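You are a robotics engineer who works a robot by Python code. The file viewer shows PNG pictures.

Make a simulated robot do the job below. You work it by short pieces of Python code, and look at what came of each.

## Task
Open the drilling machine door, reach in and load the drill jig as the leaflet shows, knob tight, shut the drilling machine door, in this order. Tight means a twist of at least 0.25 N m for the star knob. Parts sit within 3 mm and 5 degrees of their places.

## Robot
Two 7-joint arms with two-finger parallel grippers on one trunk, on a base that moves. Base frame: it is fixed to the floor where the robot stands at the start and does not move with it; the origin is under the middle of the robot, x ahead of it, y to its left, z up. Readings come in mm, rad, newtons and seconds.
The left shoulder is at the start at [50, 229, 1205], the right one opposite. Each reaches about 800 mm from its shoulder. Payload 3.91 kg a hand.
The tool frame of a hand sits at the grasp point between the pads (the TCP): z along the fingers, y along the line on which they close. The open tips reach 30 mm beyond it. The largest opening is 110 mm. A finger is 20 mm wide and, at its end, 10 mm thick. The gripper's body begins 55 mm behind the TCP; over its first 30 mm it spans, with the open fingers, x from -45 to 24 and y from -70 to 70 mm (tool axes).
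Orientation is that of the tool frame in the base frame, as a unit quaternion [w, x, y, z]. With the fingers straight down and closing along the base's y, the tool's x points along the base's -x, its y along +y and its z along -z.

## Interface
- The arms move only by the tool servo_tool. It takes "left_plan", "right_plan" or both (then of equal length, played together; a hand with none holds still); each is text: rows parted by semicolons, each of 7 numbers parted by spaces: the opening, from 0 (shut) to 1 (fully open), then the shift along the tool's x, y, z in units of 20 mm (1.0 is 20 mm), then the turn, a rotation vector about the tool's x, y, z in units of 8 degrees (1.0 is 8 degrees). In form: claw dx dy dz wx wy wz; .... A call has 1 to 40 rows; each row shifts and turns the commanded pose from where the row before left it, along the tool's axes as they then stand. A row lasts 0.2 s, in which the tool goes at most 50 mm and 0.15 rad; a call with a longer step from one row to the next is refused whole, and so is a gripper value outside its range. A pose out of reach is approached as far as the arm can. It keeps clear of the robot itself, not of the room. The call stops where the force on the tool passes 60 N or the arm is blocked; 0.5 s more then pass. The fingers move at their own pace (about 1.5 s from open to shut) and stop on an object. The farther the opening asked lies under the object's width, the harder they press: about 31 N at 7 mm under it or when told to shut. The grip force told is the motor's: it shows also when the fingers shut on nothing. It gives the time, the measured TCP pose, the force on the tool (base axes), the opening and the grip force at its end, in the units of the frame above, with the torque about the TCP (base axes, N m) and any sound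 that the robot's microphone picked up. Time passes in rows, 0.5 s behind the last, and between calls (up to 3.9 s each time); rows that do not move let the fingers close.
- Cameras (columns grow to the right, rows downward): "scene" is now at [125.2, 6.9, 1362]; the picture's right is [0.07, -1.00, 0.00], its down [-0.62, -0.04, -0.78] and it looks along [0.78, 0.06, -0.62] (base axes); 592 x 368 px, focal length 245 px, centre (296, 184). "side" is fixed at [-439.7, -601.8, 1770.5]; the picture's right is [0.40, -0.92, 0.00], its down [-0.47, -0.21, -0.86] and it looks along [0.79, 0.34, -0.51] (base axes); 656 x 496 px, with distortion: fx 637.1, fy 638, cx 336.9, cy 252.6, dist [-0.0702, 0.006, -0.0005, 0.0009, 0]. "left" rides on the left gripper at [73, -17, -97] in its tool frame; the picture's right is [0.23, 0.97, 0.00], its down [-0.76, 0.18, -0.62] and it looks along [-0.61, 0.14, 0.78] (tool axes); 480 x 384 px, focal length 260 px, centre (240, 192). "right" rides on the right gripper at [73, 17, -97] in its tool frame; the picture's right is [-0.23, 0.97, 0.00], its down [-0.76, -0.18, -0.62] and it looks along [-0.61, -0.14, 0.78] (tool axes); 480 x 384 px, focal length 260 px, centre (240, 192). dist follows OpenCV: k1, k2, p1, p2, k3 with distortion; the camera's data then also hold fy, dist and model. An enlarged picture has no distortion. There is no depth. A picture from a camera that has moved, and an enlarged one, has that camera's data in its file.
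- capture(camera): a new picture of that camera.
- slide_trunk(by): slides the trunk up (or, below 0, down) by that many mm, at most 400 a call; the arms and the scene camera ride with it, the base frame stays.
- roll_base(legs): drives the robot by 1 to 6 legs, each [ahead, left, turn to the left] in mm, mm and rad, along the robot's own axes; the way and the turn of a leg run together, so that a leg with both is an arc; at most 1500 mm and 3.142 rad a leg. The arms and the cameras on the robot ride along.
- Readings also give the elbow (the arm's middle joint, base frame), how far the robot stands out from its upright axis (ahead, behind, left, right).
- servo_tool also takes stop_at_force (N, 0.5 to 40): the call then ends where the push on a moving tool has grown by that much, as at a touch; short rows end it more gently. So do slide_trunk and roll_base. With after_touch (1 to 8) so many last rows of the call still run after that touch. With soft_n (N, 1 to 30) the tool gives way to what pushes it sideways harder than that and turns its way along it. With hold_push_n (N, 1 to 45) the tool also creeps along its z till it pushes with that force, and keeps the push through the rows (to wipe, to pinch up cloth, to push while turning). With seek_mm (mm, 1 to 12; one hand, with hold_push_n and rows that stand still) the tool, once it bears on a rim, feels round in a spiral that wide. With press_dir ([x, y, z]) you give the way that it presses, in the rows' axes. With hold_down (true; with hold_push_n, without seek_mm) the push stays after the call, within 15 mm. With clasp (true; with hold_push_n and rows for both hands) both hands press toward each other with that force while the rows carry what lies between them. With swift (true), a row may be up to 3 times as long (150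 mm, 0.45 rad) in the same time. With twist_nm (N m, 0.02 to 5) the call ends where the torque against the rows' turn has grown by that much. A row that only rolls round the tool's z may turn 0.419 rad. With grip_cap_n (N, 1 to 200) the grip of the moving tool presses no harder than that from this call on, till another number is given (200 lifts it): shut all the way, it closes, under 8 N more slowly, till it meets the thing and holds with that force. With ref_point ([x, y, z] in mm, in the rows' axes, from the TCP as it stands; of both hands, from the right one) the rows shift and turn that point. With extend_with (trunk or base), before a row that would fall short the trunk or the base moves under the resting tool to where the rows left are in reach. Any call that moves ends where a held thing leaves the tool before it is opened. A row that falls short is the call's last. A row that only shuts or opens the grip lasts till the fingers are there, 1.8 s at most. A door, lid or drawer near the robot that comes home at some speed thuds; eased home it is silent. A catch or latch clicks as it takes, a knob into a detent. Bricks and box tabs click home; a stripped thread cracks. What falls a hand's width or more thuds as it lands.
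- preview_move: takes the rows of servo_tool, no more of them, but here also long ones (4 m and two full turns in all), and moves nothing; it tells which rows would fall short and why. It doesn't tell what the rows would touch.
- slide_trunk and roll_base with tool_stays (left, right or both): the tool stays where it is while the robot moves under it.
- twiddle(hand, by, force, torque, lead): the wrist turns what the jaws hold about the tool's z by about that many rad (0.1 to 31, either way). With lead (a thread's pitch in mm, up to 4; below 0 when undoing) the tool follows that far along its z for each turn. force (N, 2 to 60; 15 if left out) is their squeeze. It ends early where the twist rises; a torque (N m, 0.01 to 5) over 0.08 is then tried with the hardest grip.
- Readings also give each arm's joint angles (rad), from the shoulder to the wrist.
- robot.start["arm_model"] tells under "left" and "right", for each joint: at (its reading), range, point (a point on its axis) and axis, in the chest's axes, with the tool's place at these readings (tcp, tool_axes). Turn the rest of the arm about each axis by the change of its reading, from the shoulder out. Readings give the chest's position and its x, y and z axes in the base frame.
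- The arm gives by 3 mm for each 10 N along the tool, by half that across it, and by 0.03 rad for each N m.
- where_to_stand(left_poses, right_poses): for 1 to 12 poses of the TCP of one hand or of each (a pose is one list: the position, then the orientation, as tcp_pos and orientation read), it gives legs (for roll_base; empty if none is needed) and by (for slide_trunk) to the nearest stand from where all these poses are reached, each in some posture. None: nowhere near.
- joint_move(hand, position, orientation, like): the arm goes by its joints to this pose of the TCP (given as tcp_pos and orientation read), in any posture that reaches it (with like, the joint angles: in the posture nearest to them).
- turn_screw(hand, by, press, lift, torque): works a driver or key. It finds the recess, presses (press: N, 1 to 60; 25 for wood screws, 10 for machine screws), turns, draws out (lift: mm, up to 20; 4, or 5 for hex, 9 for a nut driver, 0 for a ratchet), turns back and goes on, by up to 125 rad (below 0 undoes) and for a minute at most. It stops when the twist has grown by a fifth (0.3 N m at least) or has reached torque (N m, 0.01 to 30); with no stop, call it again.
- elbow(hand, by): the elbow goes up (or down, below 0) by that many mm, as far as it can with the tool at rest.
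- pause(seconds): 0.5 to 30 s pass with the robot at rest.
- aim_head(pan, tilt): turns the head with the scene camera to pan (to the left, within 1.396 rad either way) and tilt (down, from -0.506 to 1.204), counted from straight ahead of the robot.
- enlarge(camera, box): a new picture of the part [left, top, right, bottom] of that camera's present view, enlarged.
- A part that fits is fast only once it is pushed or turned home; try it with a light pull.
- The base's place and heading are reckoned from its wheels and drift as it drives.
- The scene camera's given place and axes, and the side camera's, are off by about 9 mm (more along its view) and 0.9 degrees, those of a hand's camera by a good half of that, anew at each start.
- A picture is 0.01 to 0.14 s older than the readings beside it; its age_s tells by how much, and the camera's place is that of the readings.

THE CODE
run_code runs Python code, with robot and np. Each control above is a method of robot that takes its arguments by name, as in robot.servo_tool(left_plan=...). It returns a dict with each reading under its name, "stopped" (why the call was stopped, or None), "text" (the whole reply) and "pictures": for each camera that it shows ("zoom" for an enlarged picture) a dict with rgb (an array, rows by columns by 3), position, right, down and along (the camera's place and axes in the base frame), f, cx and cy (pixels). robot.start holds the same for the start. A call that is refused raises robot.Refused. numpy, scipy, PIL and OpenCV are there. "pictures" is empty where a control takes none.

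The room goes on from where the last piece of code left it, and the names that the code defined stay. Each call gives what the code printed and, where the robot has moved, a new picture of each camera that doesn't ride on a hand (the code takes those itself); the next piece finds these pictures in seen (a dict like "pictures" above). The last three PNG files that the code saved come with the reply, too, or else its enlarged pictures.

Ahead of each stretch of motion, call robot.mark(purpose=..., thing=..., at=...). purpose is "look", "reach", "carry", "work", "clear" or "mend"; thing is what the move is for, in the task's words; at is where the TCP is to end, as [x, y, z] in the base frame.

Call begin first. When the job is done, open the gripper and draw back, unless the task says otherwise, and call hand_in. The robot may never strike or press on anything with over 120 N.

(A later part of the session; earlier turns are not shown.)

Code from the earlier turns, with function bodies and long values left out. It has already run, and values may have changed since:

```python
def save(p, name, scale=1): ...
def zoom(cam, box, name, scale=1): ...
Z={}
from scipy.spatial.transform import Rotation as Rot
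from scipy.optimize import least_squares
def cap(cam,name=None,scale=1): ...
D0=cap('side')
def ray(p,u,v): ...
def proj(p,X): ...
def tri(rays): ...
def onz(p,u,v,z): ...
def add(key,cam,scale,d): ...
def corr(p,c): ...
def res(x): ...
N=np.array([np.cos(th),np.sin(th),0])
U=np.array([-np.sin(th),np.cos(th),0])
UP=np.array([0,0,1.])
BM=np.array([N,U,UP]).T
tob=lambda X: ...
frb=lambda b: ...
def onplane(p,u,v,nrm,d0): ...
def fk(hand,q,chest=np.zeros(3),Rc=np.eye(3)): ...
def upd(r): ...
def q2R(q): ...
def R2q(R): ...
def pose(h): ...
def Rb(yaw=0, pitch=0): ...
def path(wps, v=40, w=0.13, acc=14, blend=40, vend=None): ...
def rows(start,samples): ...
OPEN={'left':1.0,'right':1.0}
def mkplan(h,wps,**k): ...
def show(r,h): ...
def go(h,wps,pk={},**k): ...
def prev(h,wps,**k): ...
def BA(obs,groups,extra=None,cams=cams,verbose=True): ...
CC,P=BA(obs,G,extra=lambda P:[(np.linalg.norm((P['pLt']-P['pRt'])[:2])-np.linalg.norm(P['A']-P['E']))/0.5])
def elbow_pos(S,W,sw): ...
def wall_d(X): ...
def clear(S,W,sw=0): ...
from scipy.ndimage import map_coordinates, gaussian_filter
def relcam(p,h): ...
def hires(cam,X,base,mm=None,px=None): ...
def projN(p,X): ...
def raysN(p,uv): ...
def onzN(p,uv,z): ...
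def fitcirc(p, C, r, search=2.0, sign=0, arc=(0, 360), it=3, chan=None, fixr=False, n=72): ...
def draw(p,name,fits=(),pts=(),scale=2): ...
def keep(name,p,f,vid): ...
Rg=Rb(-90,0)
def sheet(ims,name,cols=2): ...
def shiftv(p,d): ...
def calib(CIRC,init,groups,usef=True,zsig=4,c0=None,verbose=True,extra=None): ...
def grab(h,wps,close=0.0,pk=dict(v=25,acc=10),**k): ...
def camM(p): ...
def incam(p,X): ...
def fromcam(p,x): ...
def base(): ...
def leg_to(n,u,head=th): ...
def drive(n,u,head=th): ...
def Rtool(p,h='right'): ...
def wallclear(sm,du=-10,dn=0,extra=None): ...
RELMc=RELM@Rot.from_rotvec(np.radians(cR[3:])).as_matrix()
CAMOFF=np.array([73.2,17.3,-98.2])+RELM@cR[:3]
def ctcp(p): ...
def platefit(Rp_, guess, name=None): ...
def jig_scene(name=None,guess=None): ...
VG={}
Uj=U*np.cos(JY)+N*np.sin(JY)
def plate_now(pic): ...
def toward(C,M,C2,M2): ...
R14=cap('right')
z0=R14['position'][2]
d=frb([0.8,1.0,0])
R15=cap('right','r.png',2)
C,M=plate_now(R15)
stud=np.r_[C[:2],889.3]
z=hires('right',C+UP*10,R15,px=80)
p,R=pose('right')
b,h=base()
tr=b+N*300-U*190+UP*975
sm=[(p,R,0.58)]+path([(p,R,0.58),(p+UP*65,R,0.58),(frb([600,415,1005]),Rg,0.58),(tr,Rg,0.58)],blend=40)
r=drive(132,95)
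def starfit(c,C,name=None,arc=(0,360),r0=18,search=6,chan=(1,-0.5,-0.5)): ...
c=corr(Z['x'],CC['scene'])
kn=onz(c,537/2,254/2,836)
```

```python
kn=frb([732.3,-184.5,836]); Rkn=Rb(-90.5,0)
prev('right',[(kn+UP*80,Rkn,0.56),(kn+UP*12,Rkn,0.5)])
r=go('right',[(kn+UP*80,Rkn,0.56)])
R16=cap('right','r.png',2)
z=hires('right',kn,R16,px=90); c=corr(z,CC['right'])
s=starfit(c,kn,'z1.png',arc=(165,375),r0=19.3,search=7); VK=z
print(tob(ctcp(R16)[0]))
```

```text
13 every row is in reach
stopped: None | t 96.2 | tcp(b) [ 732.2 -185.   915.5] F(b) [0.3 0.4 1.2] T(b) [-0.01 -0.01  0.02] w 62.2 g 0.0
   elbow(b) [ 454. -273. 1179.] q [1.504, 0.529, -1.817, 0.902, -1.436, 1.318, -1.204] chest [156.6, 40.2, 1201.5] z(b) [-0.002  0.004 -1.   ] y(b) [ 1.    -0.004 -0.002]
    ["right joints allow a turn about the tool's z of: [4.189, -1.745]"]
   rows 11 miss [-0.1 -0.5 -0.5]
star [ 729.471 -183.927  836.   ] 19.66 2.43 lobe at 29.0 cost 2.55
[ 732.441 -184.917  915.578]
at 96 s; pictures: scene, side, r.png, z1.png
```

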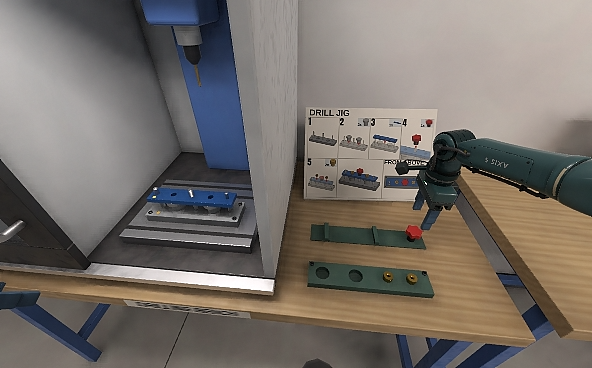

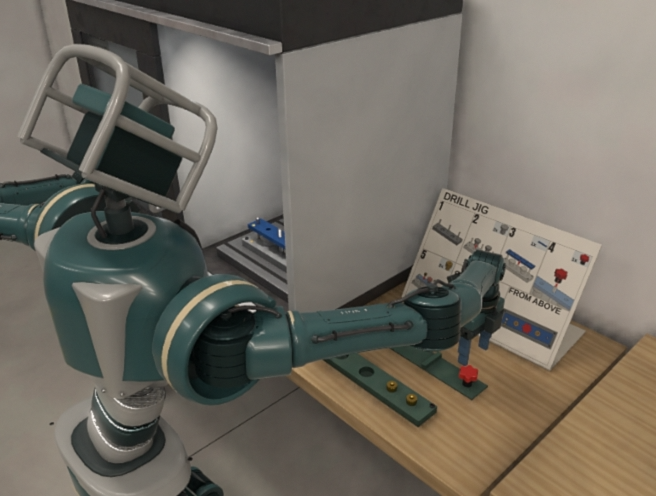

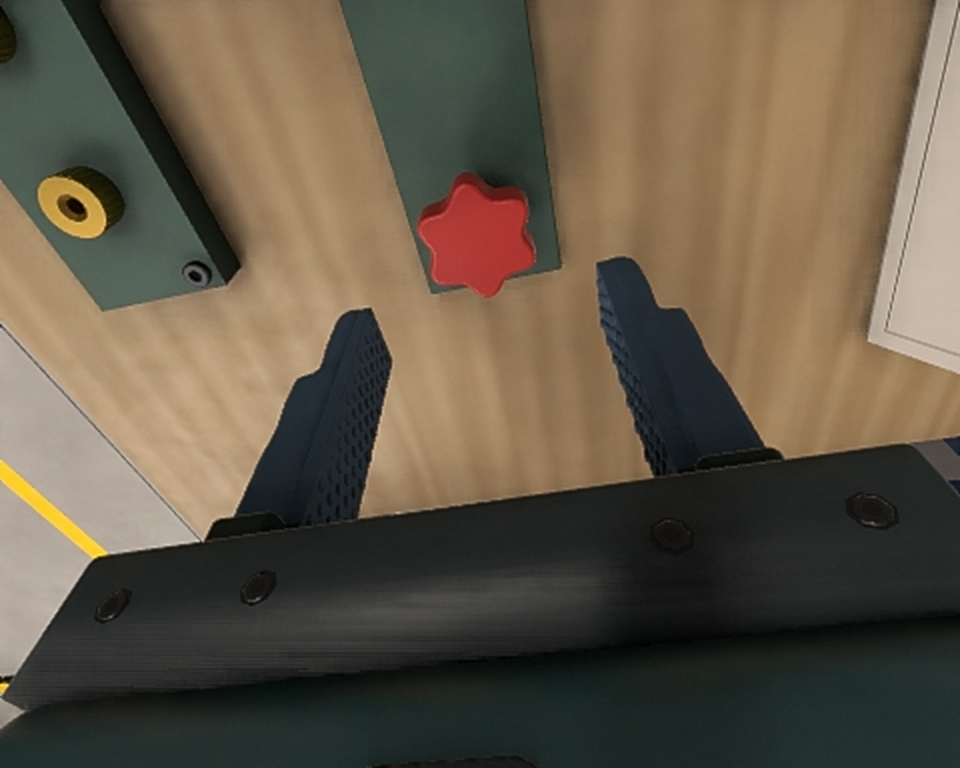

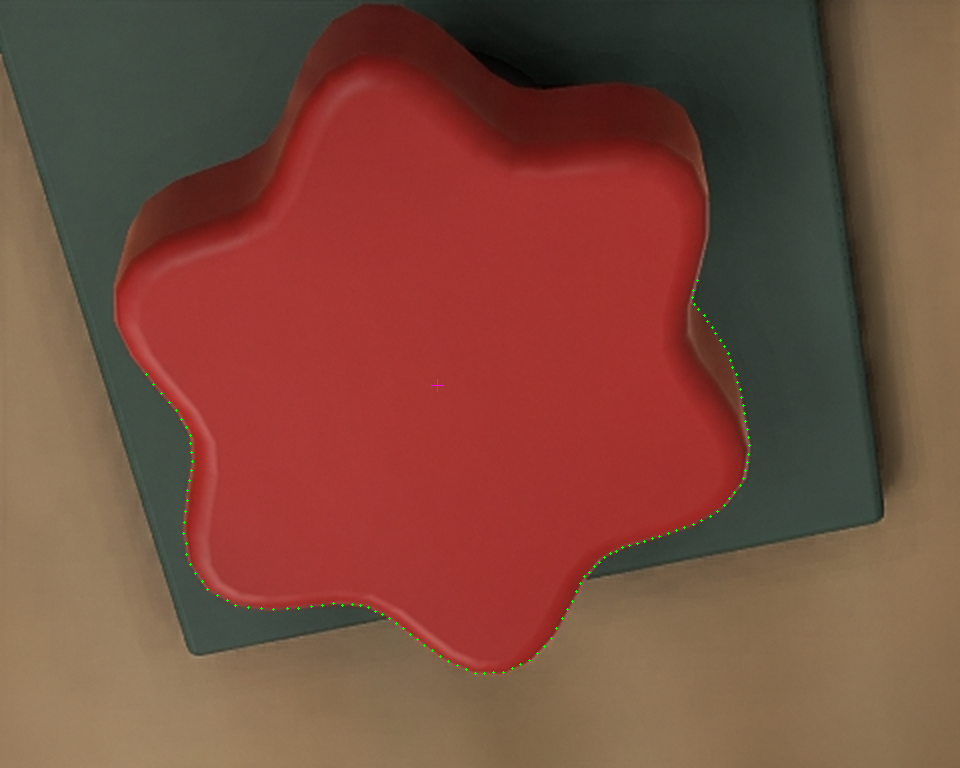

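```python
t,Rc=ctcp(R16); p,R=pose('right'); Rkn=Rb(-91,0)
gp=p+(s['C']+UP*10-t)
r=grab('right',[(gp+UP*35,Rkn,0.52),(gp,Rkn,0.48)])
R17=cap('right','r.png',2)
z=robot.enlarge(camera='right',box=[175,120,315,232])['pictures']['zoom']; c=corr(z,CC['right'])
s2=starfit(c,s['C'],'z1.png',arc=(215,325),r0=19.6,search=5); VK2=z
t,Rc=ctcp(R17); print('in tool',Rc.T@(s2['C']-t))
```

```text
stopped: None | t 98.5 | tcp(b) [ 730.8 -185.6  845.1] F(b) [ 0.1  0.7 -0.5] T(b) [ 0.02 -0.    0.01] w 38.8 g 30.6
   elbow(b) [ 455. -254. 1138.] q [1.37, 0.464, -1.82, 0.775, -1.454, 1.206, -1.237] chest [156.5, 40.2, 1201.5] z(b) [ 0.  0. -1.] y(b) [ 1.    -0.023  0.   ]
    ["right joints allow a turn about the tool's z of: [4.189, -1.745]"]
   miss [ 1.6 -1.6 -0.8]
star [ 729.723 -186.647  836.   ] 19.26 2.49 lobe at 28.9 cost 0.52
in tool [-0.778 -0.45   8.594]
at 99 s; pictures: scene, side, r.png, z1.png
```

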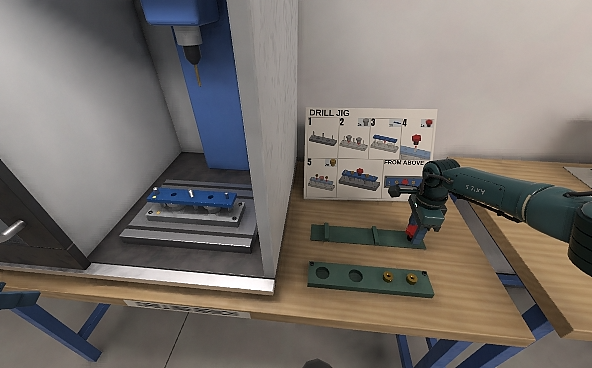

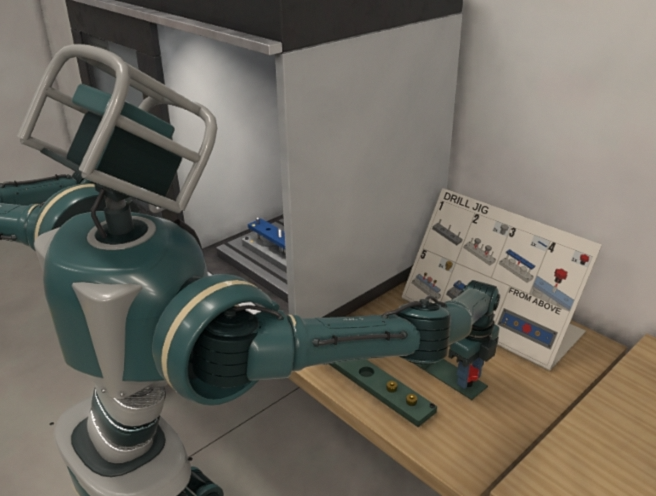

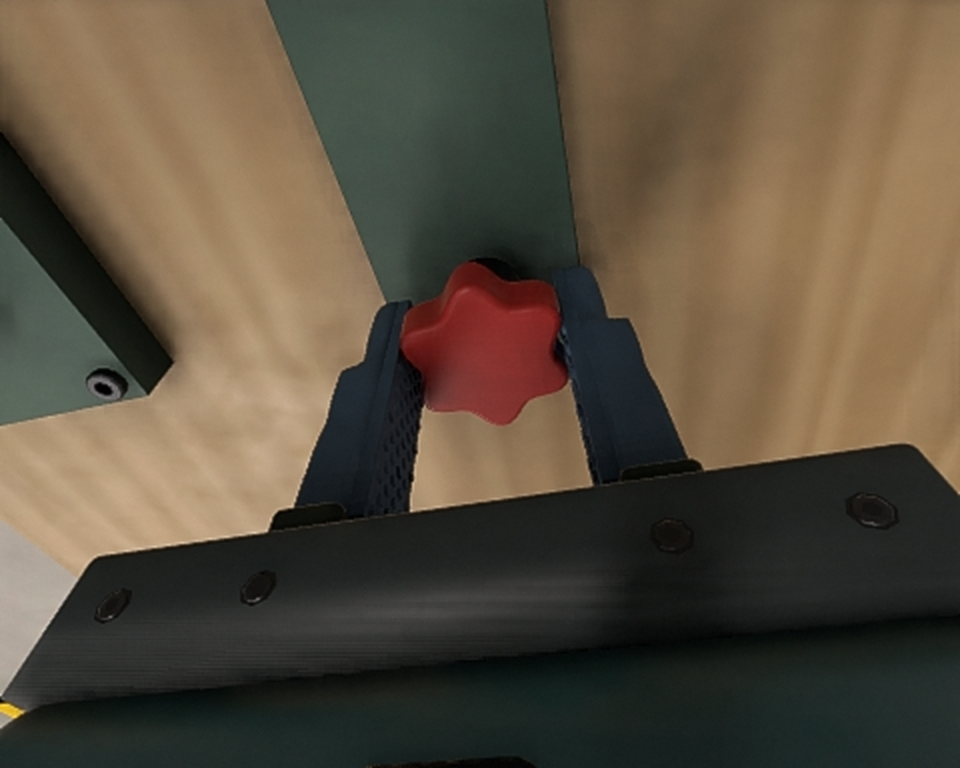

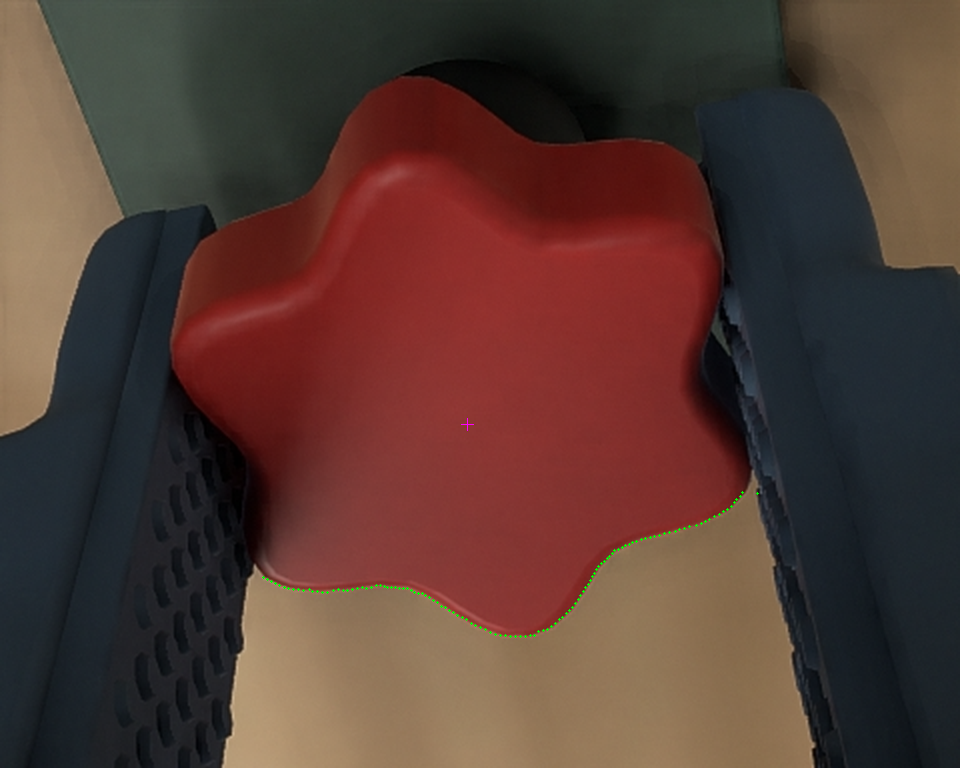

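```python
KH=incam(R17,s2['C']); KHup=camM(corr(R17,CC['right'])).T@UP
p,R=pose('right'); b,h=base(); trP=b+N*300-U*190+UP*980
robot.mark(purpose='carry',thing='star knob',at=list(frb([708,413,995])))
r=go('right',[(p+UP*70,R,0),(trP,Rg,0)],pk=dict(blend=35,acc=10,v=40))
r=drive(98,619)
o,Z['y']=jig_scene('z1.png'); print([tob(x) for x in o])
p,R=pose('right'); uv=proj(corr(D0,CC['side']),p-UP*25)
Z['kside']=zoom('side',[float(uv[0]-55),float(uv[1]-42),float(uv[0]+55),float(uv[1]+42)],'z2.png',1.5)
```

```text
stopped: None | t 101.7 | tcp(b) [423.6 -94.7 979.6] F(b) [ 0.3 -0.3 -0.1] T(b) [ 0.   -0.01  0.  ] w 38.8 g 30.8
   elbow(b) [ 361. -380. 1226.] q [1.756, 0.998, -1.904, 2.428, -1.641, 1.384, -0.157] chest [155.6, 40.8, 1200.7] z(b) [ 0.001 -0.006 -1.   ] y(b) [1.    0.003 0.001]
    ["right joints allow a turn about the tool's z of: [3.142, -2.793]"]
   rows 14 miss [-2.8 -1.1 -0.4]
leg [-28.552 522.643   0.001] base(b) [ 99.2 616.2   0. ] heading off -0.09 [352.0, 295.0, 543.0, 544.0]
stopped: None | t 106.7 | tcp(b) [396.2 424.6 979.9] F(b) [-0.6  0.3 -0.6] T(b) [-0.01 -0.    0.  ] w 38.8 g 30.6
   elbow(b) [ 327.  137. 1230.] q [1.756, 0.998, -1.904, 2.428, -1.641, 1.384, -0.157] chest [333.9, 530.6, 1201.8] z(b) [ 0.004 -0.005 -1.   ] y(b) [1.    0.003 0.004]
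[array([747.597, 489.066, 889.3  ]), array([684.943, 502.579, 889.3  ])]
at 107 s; pictures: scene, side, z1.png, z2.png
```

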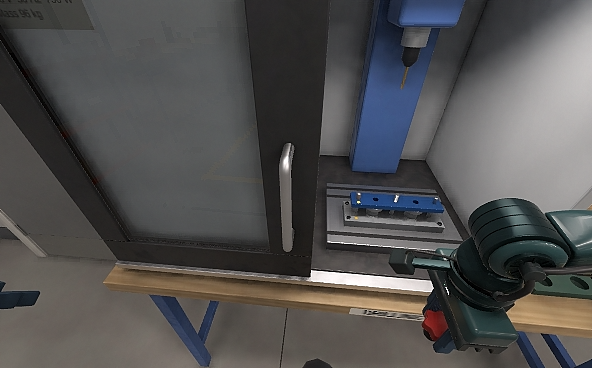

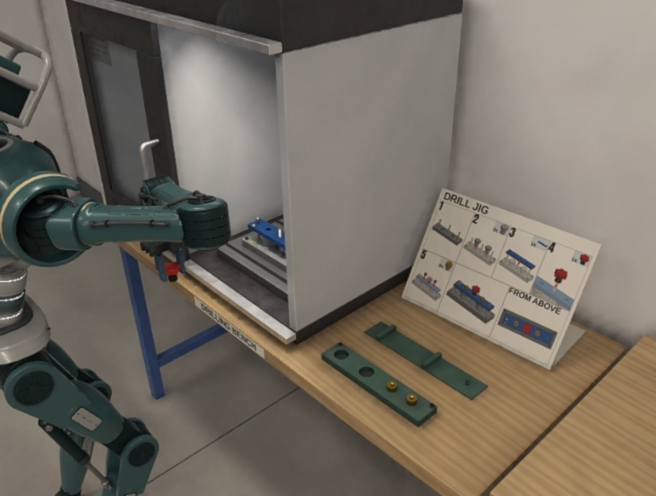

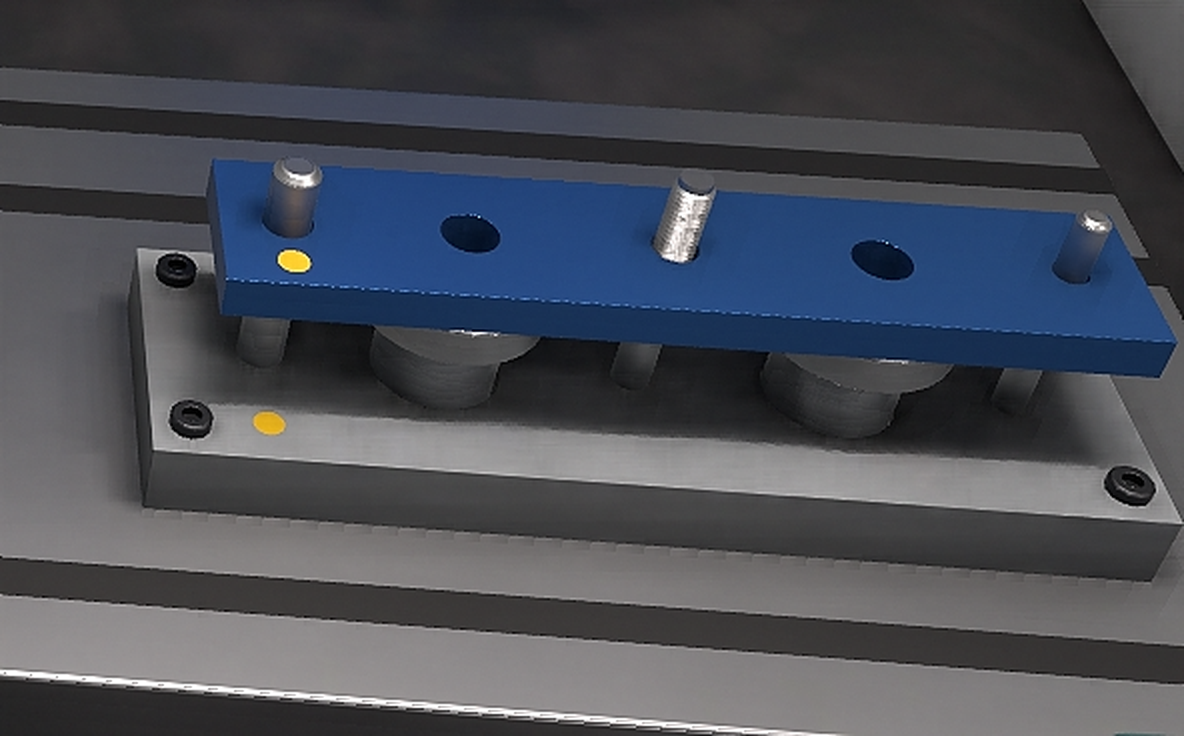

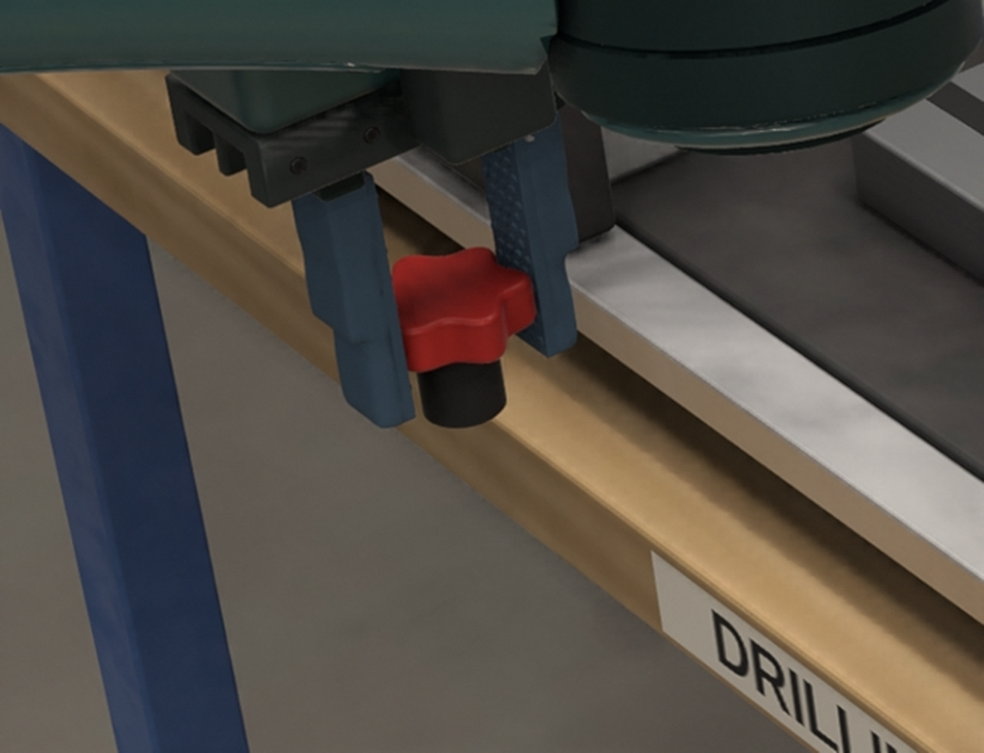

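```python
stud=frb([709.9,408.8,889.3]); STZ=957.3
offk=RELMc@KH+CAMOFF; print(offk)
Rs=Rb(-90.6,0)
tg=np.r_[stud[:2],STZ+8+34]-Rs@offk
r=go('right',[(tg-N*60+UP*12,Rs,0),(tg,Rs,0)],pk=dict(acc=8,v=35,blend=40))
R18=cap('right'); t,Rc=ctcp(R18); print('knob',tob(fromcam(R18,KH)),'axis',tob(camM(corr(R18,CC['right']))@KHup))
Pc=np.r_[stud[:2],935.5]
draw(corr(R18,CC['right']),'r.png',pts=[Pc,Pc+Uj*50,Pc-Uj*50])
Z['v']=zoom('scene',[365,165,435,215],'z2.png',1.8)
Z['w']=zoom('side',[255,200,295,245],'z3.png',1.3)
```

```text
[-0.769 -0.447  8.585]
stopped: None | t 109.9 | tcp(b) [ 711.1  410.1 1006.7] F(b) [ 0.1  0.3 -0.8] T(b) [-0.01 -0.01  0.02] w 38.8 g 30.7
   elbow(b) [ 439.  282. 1223.] q [1.651, 0.414, -1.775, 0.941, -1.408, 1.48, -1.047] chest [334.6, 530.4, 1202.7] z(b) [-0.005 -0.004 -1.   ] y(b) [ 1.    -0.014 -0.005]
    ["right joints allow a turn about the tool's z of: [4.014, -1.92]"]
   rows 14 miss [ 0.7  0.6 -1.2]
knob [710.093 409.105 997.308] axis [0.003 0.001 1.   ]
at 110 s; pictures: scene, side, r.png, z2.png, z3.png
```

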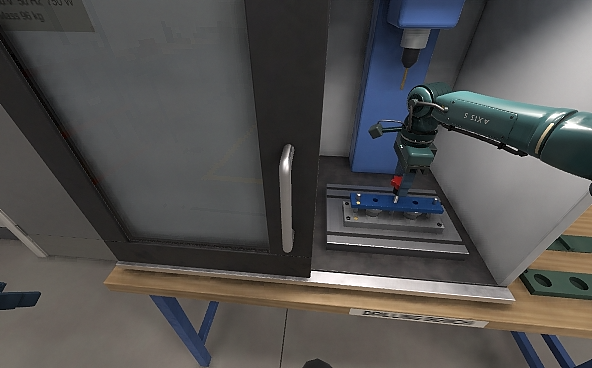

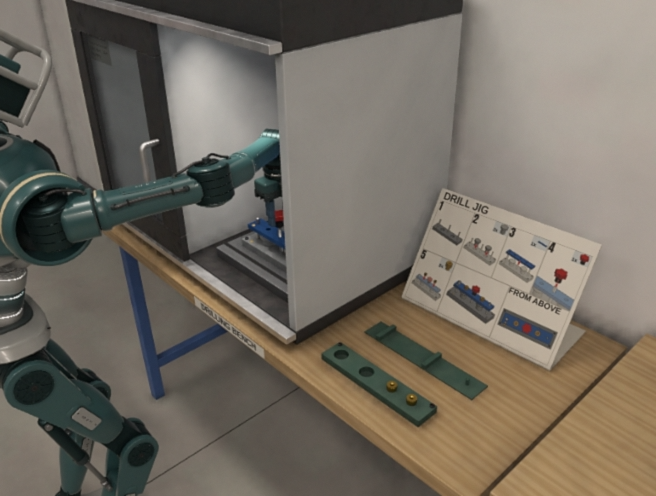

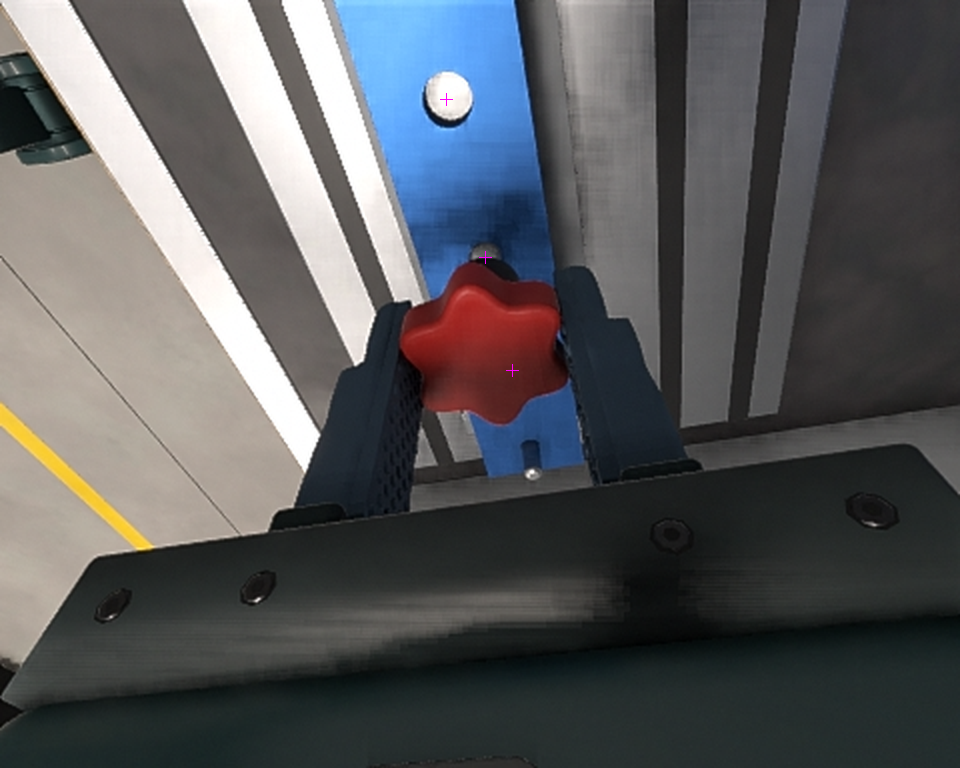

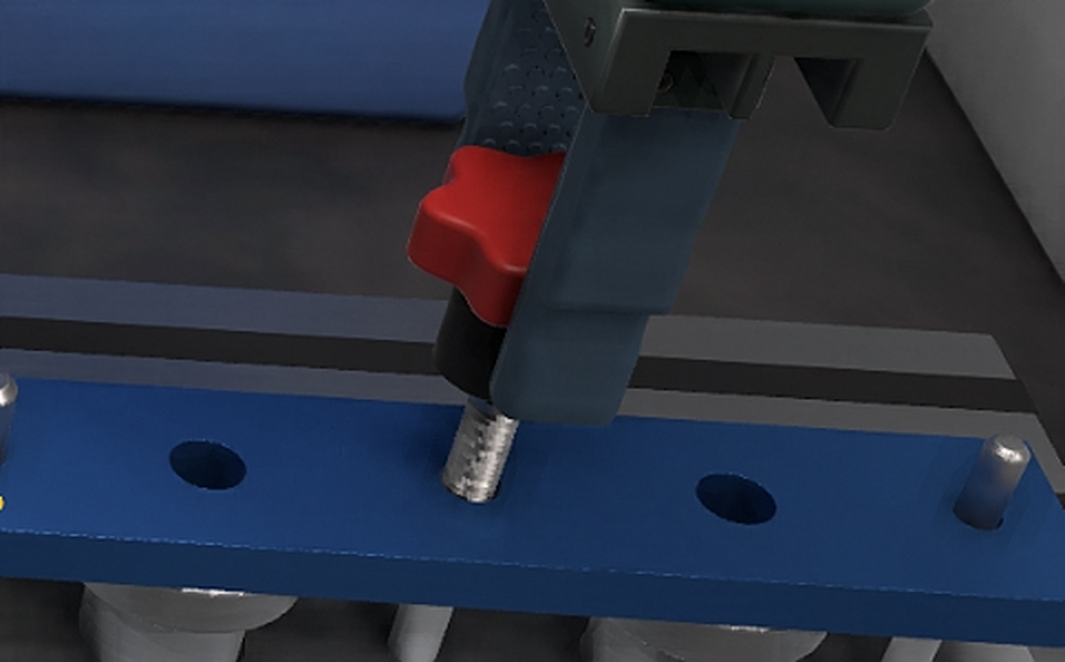

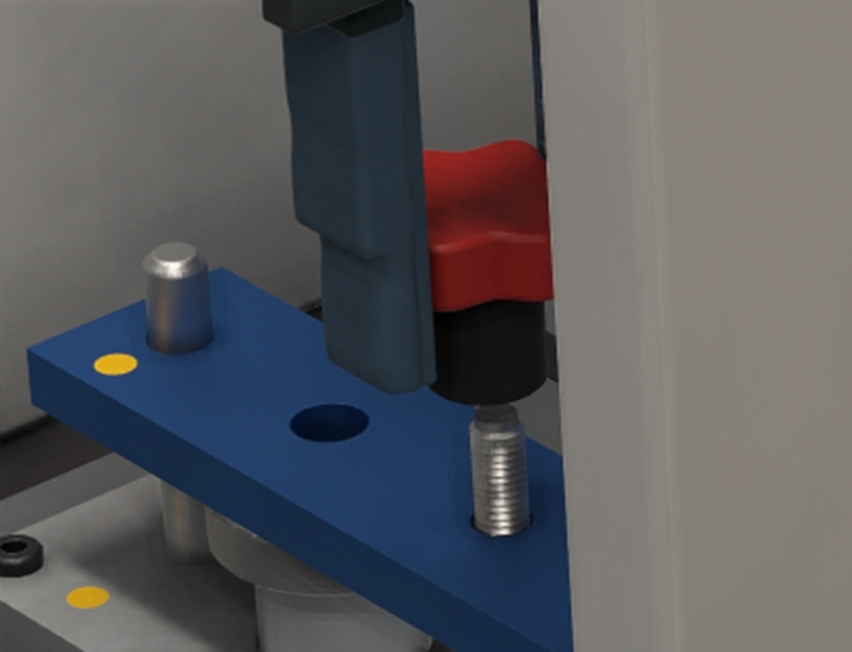

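```python
ims=[]
z=hires('right',Pc+Uj*50,R18,px=80); c=corr(z,CC['right']); fB=fitcirc(c,Pc+Uj*50,7.25,search=1.3,it=4); print('B',tob(fB['C']),fB['r'],fB['n']); ims.append(draw(c,None,[fB],scale=1.3))
z=robot.enlarge(camera='right',box=[204,100,284,164])['pictures']['zoom']; c=corr(z,CC['right'])
fC=fitcirc(c,fB['C']-Uj*50,5.75,search=0.9,arc=(10,150),fixr=True,chan=(0,0,1),sign=1); print('C',tob(fC['C']),fC['n'])
K=fromcam(R18,KH)
fH=fitcirc(c,K-UP*34,11,search=1.5,arc=(35,115),fixr=True,sign=1); print('hub',tob(fH['C']),fH['n']); ims.append(draw(c,None,[fC,fH],scale=1.3))
X=Pc-Uj*95+UP*18.3; z=hires('right',X,R18,px=80); c=corr(z,CC['right']); ims.append(draw(c,None,pts=[X],scale=1.3)); VG['pr2']=z
z=robot.enlarge(camera='right',box=[175,120,315,232])['pictures']['zoom']; c=corr(z,CC['right'])
s3=starfit(c,K,None,arc=(215,325),r0=19.4,search=5); ims.append(draw(c,None,[s3],scale=1.3))
sheet(ims,'z1.png')
```

```text
B [710.719 458.256 935.5  ] 7.227286167002056 70
C [709.89 408.73 935.5 ] 69
hub [710.441 410.945 963.308] 72
star [710.105 409.161 997.308] 19.29 2.49 lobe at 29.5 cost 0.39
at 110 s; pictures: z1.png
```

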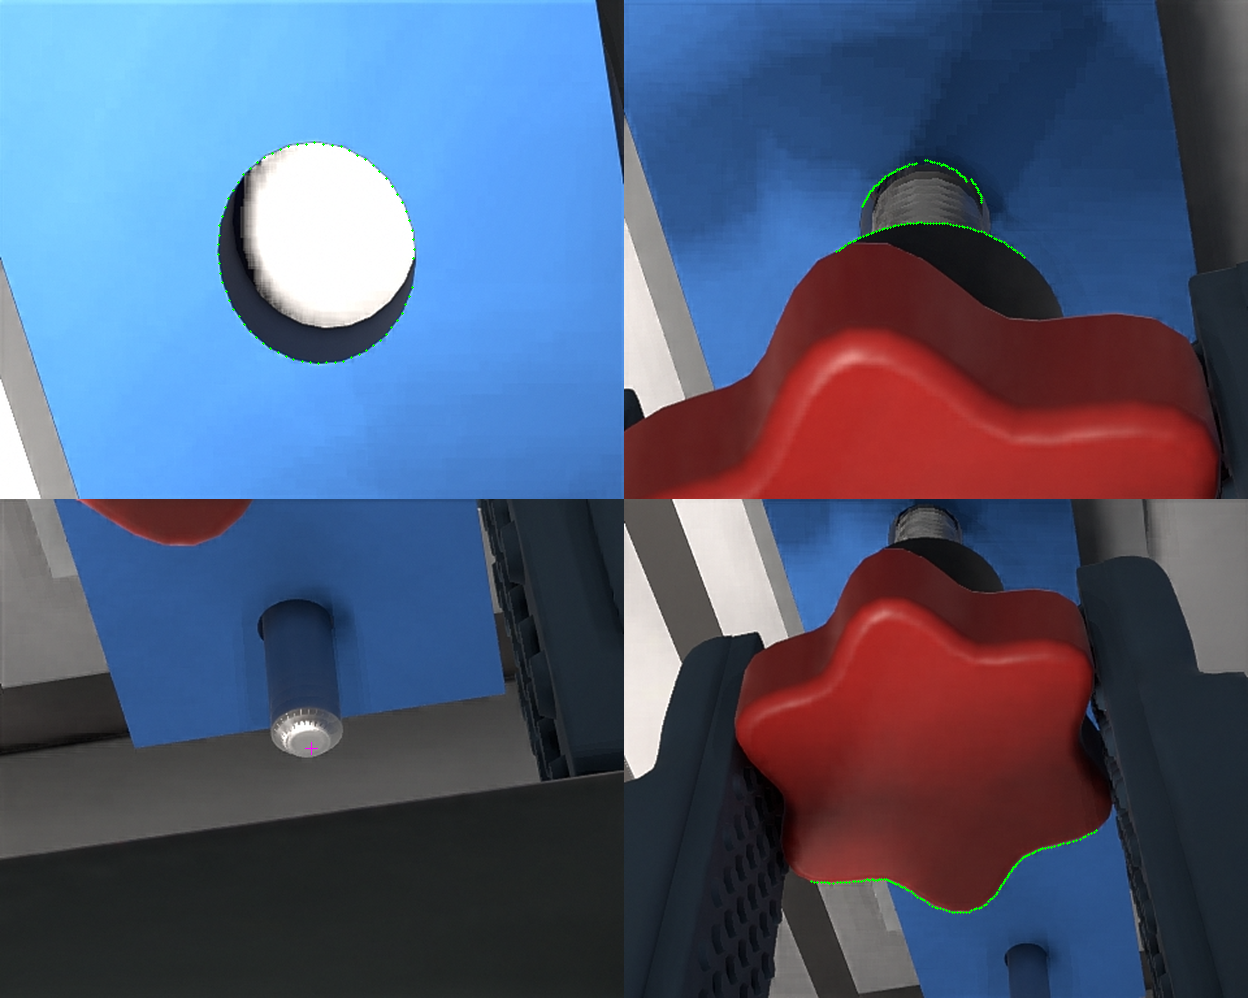

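```python
p,R=pose('right'); z0=R18['position'][2]
d=frb([-0.3,-2.0,0])
Rs=Rot.from_rotvec(np.cross(R[:,2],-UP)*0.7).as_matrix()@R
r=go('right',[(p+d-UP*2,Rs,0.0),(p+d-UP*22,Rs,0.0)],pk=dict(v=3,acc=2.5,blend=1),stop_at_force=5)
R19=cap('right','r.png',2); print('sank',z0-R19['position'][2],tob(fromcam(R19,KH)))
Z['v']=zoom('scene',[365,165,435,215],'z2.png',1.8)
Z['w']=zoom('side',[255,200,295,245],'z3.png',1.3)
```

```text
stopped: None | t 112.2 | tcp(b) [709.4 407.  985.1] F(b) [-4.1 -0.3  0.4] T(b) [-0.15  0.11  0.02] w 38.8 g 31.3
   elbow(b) [ 442.  280. 1213.] q [1.614, 0.417, -1.782, 0.942, -1.422, 1.442, -1.049] chest [334.4, 530.5, 1202.7] z(b) [-0.002 -0.003 -1.   ] y(b) [ 1.    -0.014 -0.002]
    ["right joints allow a turn about the tool's z of: [4.014, -1.92]"]
   rows 9 miss [-1.4 -1.1  0.4]
sank 20.700000000000045 [709.324 406.457 976.657]
at 112 s; pictures: scene, side, r.png, z2.png, z3.png
```

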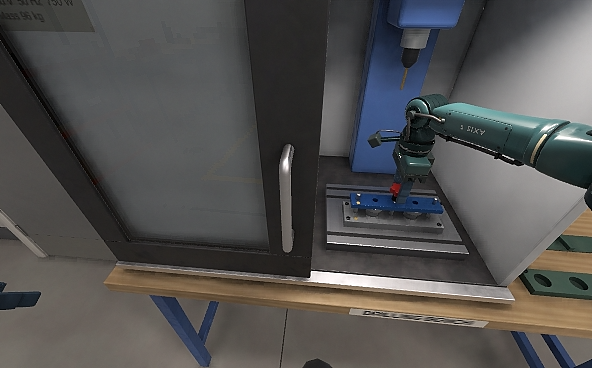

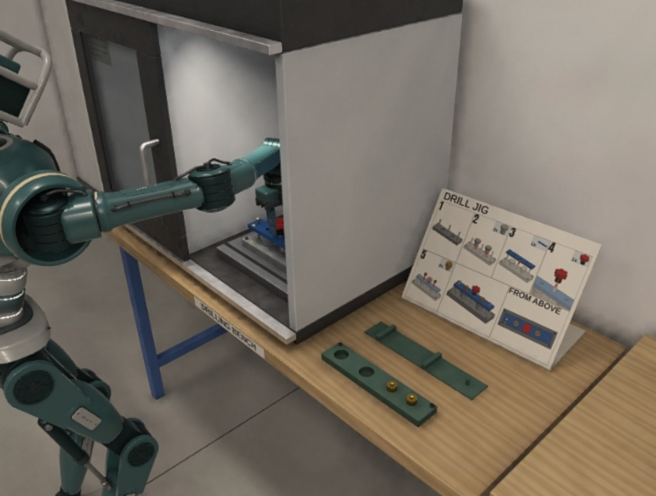

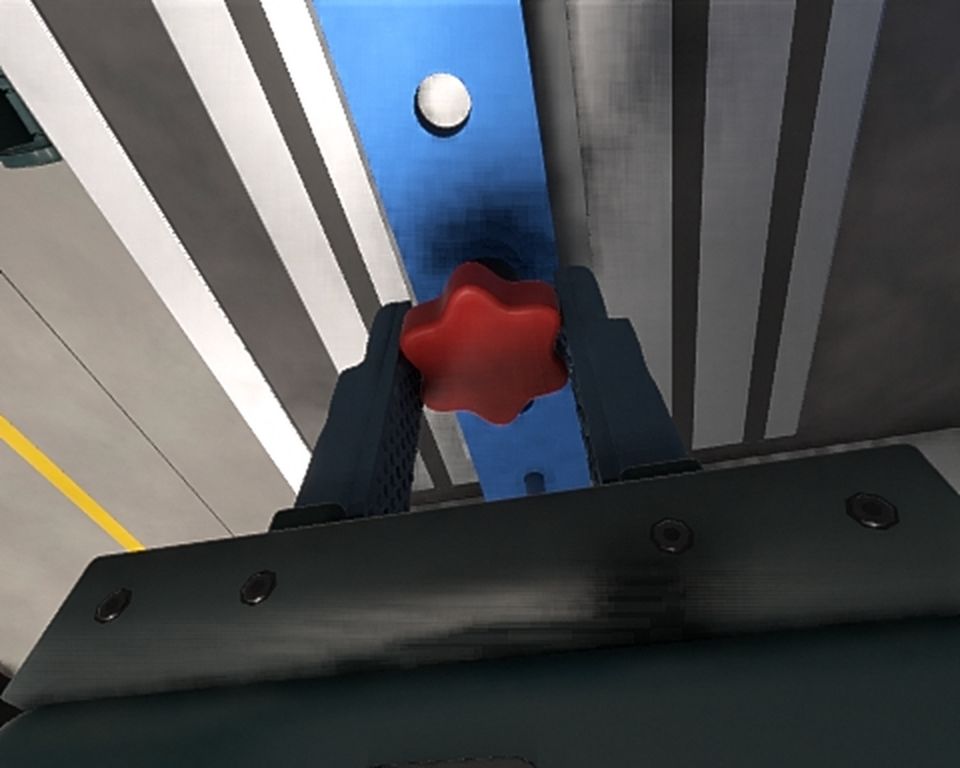

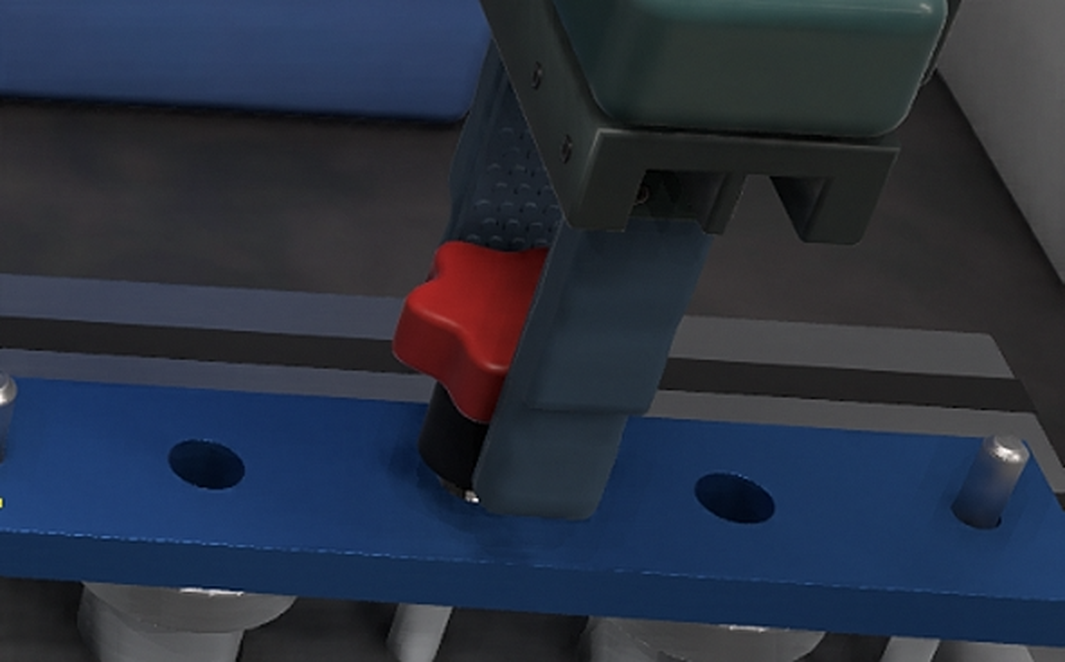

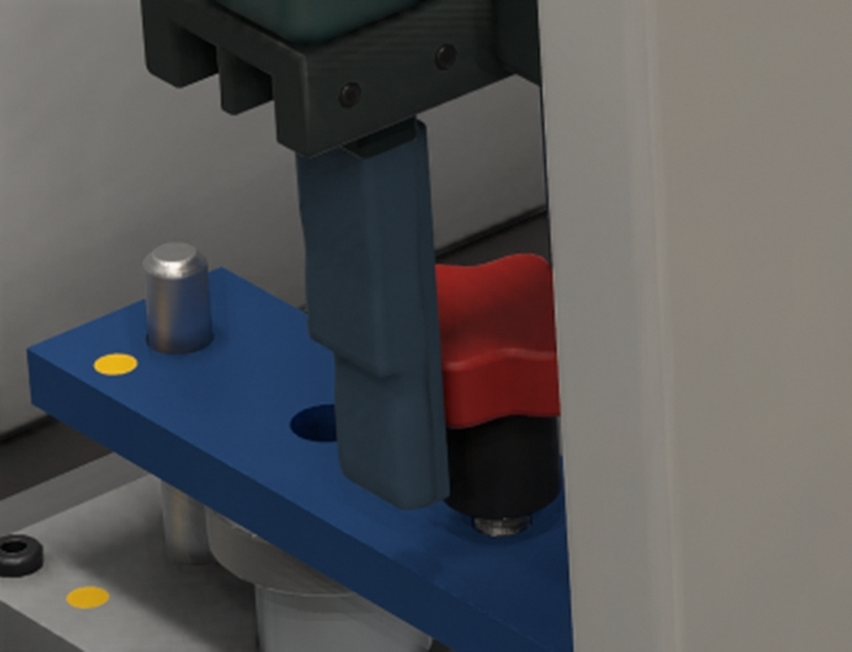

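```python
z=hires('right',Pc+Uj*50,R19,px=80); c=corr(z,CC['right']); fB=fitcirc(c,Pc+Uj*50-UP*1,7.25,search=2,it=4); print('B',tob(fB['C']),fB['r'])
t,Rc=ctcp(R19); print('stud in tool',Rc.T@(fB['C']-Uj*50+N*0.4-t))
p,R=pose('right'); z0=R19['position'][2]
d=frb([-0.5,0,0])
r=go('right',[(p+d-UP*6,R,0.0)],pk=dict(v=1.5,acc=1.5),stop_at_force=4)
R20=cap('right'); print('sank',z0-R20['position'][2],tob(fromcam(R20,KH)))
Z['w']=zoom('side',[262,215,292,245],'z3.png',1.3)
```

```text
B [710.393 457.789 934.5  ] 7.339871668117264
stud in tool [ 0.637  0.483 50.736]
stopped: stopped in row 4 (right hand): the force on the tool changed by as much as was asked; the commanded pose now lies on the row's line, as far along as the tool got | t 113.6 | tcp(b) [709.3 407.1 985.1] F(b) [-0.8 -0.2  0.1] T(b) [-0.04  0.01  0.  ] w 38.8 g 30.9
   elbow(b) [ 441.  281. 1210.] q [1.614, 0.421, -1.782, 0.946, -1.424, 1.44, -1.047] chest [334.6, 530.4, 1202.6] z(b) [-0.002 -0.003 -1.   ] y(b) [ 1.    -0.014 -0.002]
    ["right joints allow a turn about the tool's z of: [4.014, -1.92]", "stopped in row 4 (right hand): the force on the tool changed by as much as was asked; the commanded pose now lies on the row's line, as far along as the tool got"]
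   rows 5 miss [0.5 0.1 6. ]
sank -0.10000000000013642 [709.228 406.483 976.719]
at 114 s; pictures: scene, side, z3.png
```

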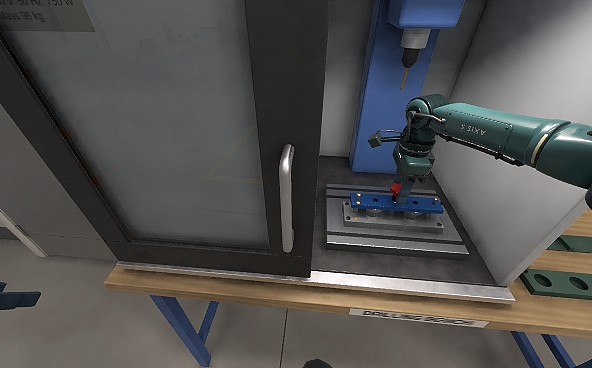

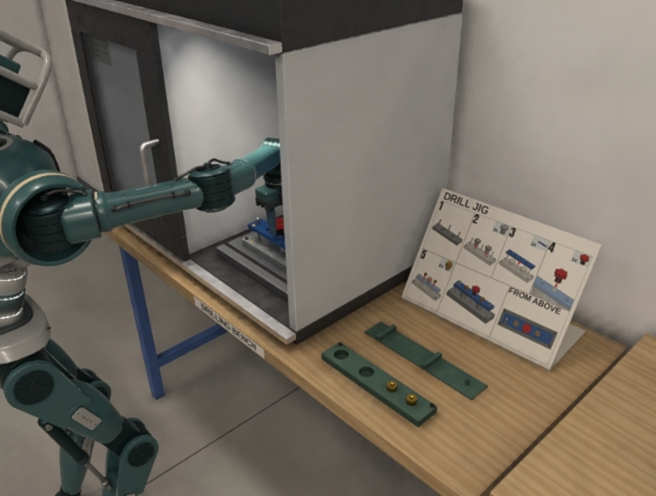

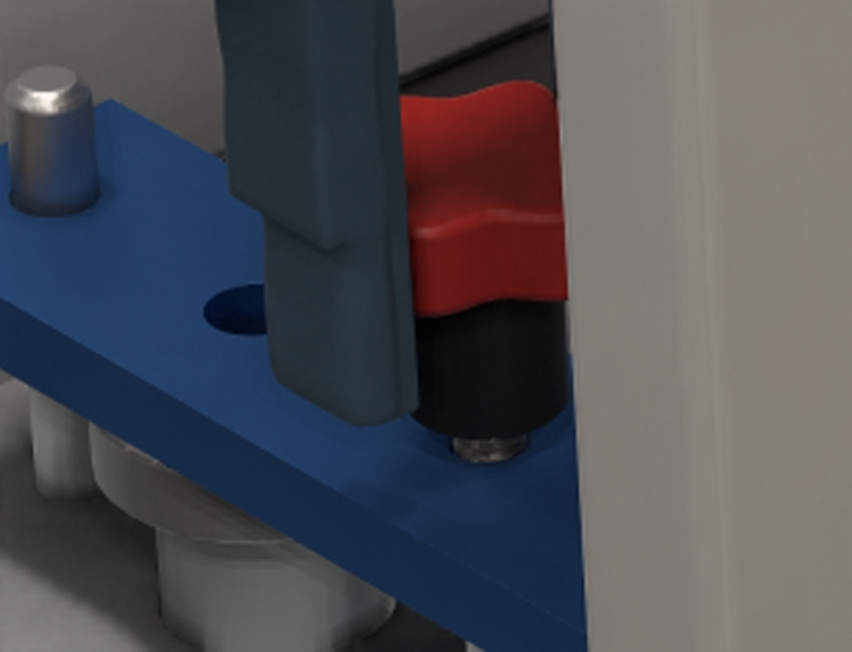

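```python
robot.mark(purpose='work',thing='star knob',at=list(pose('right')[0]-UP*7))
r=upd(robot.twiddle(hand='right',by=12.5,force=15,torque=0.45,lead=1.5)); show(r,'right')
Z['w2']=zoom('side',[262,215,292,245],'z3.png',1.3)
R21=cap('right','r.png',2)
```

```text
stopped: None | t 152.9 | tcp(b) [709.8 408.6 981.8] F(b) [ 0.1 -0.5 -0.2] T(b) [-0.01 -0.03  0.  ] w 59.1 g 0.1
   elbow(b) [ 438.  274. 1187.] q [1.518, 0.435, -1.573, 0.965, -1.606, 1.517, 2.047] chest [333.2, 529.9, 1200.6] z(b) [ 0.01  -0.004 -1.   ] y(b) [-0.999 -0.053 -0.009]
    ['fingers rolled: 12.497', 'strokes: 5']
at 153 s; pictures: scene, side, z3.png, r.png
```

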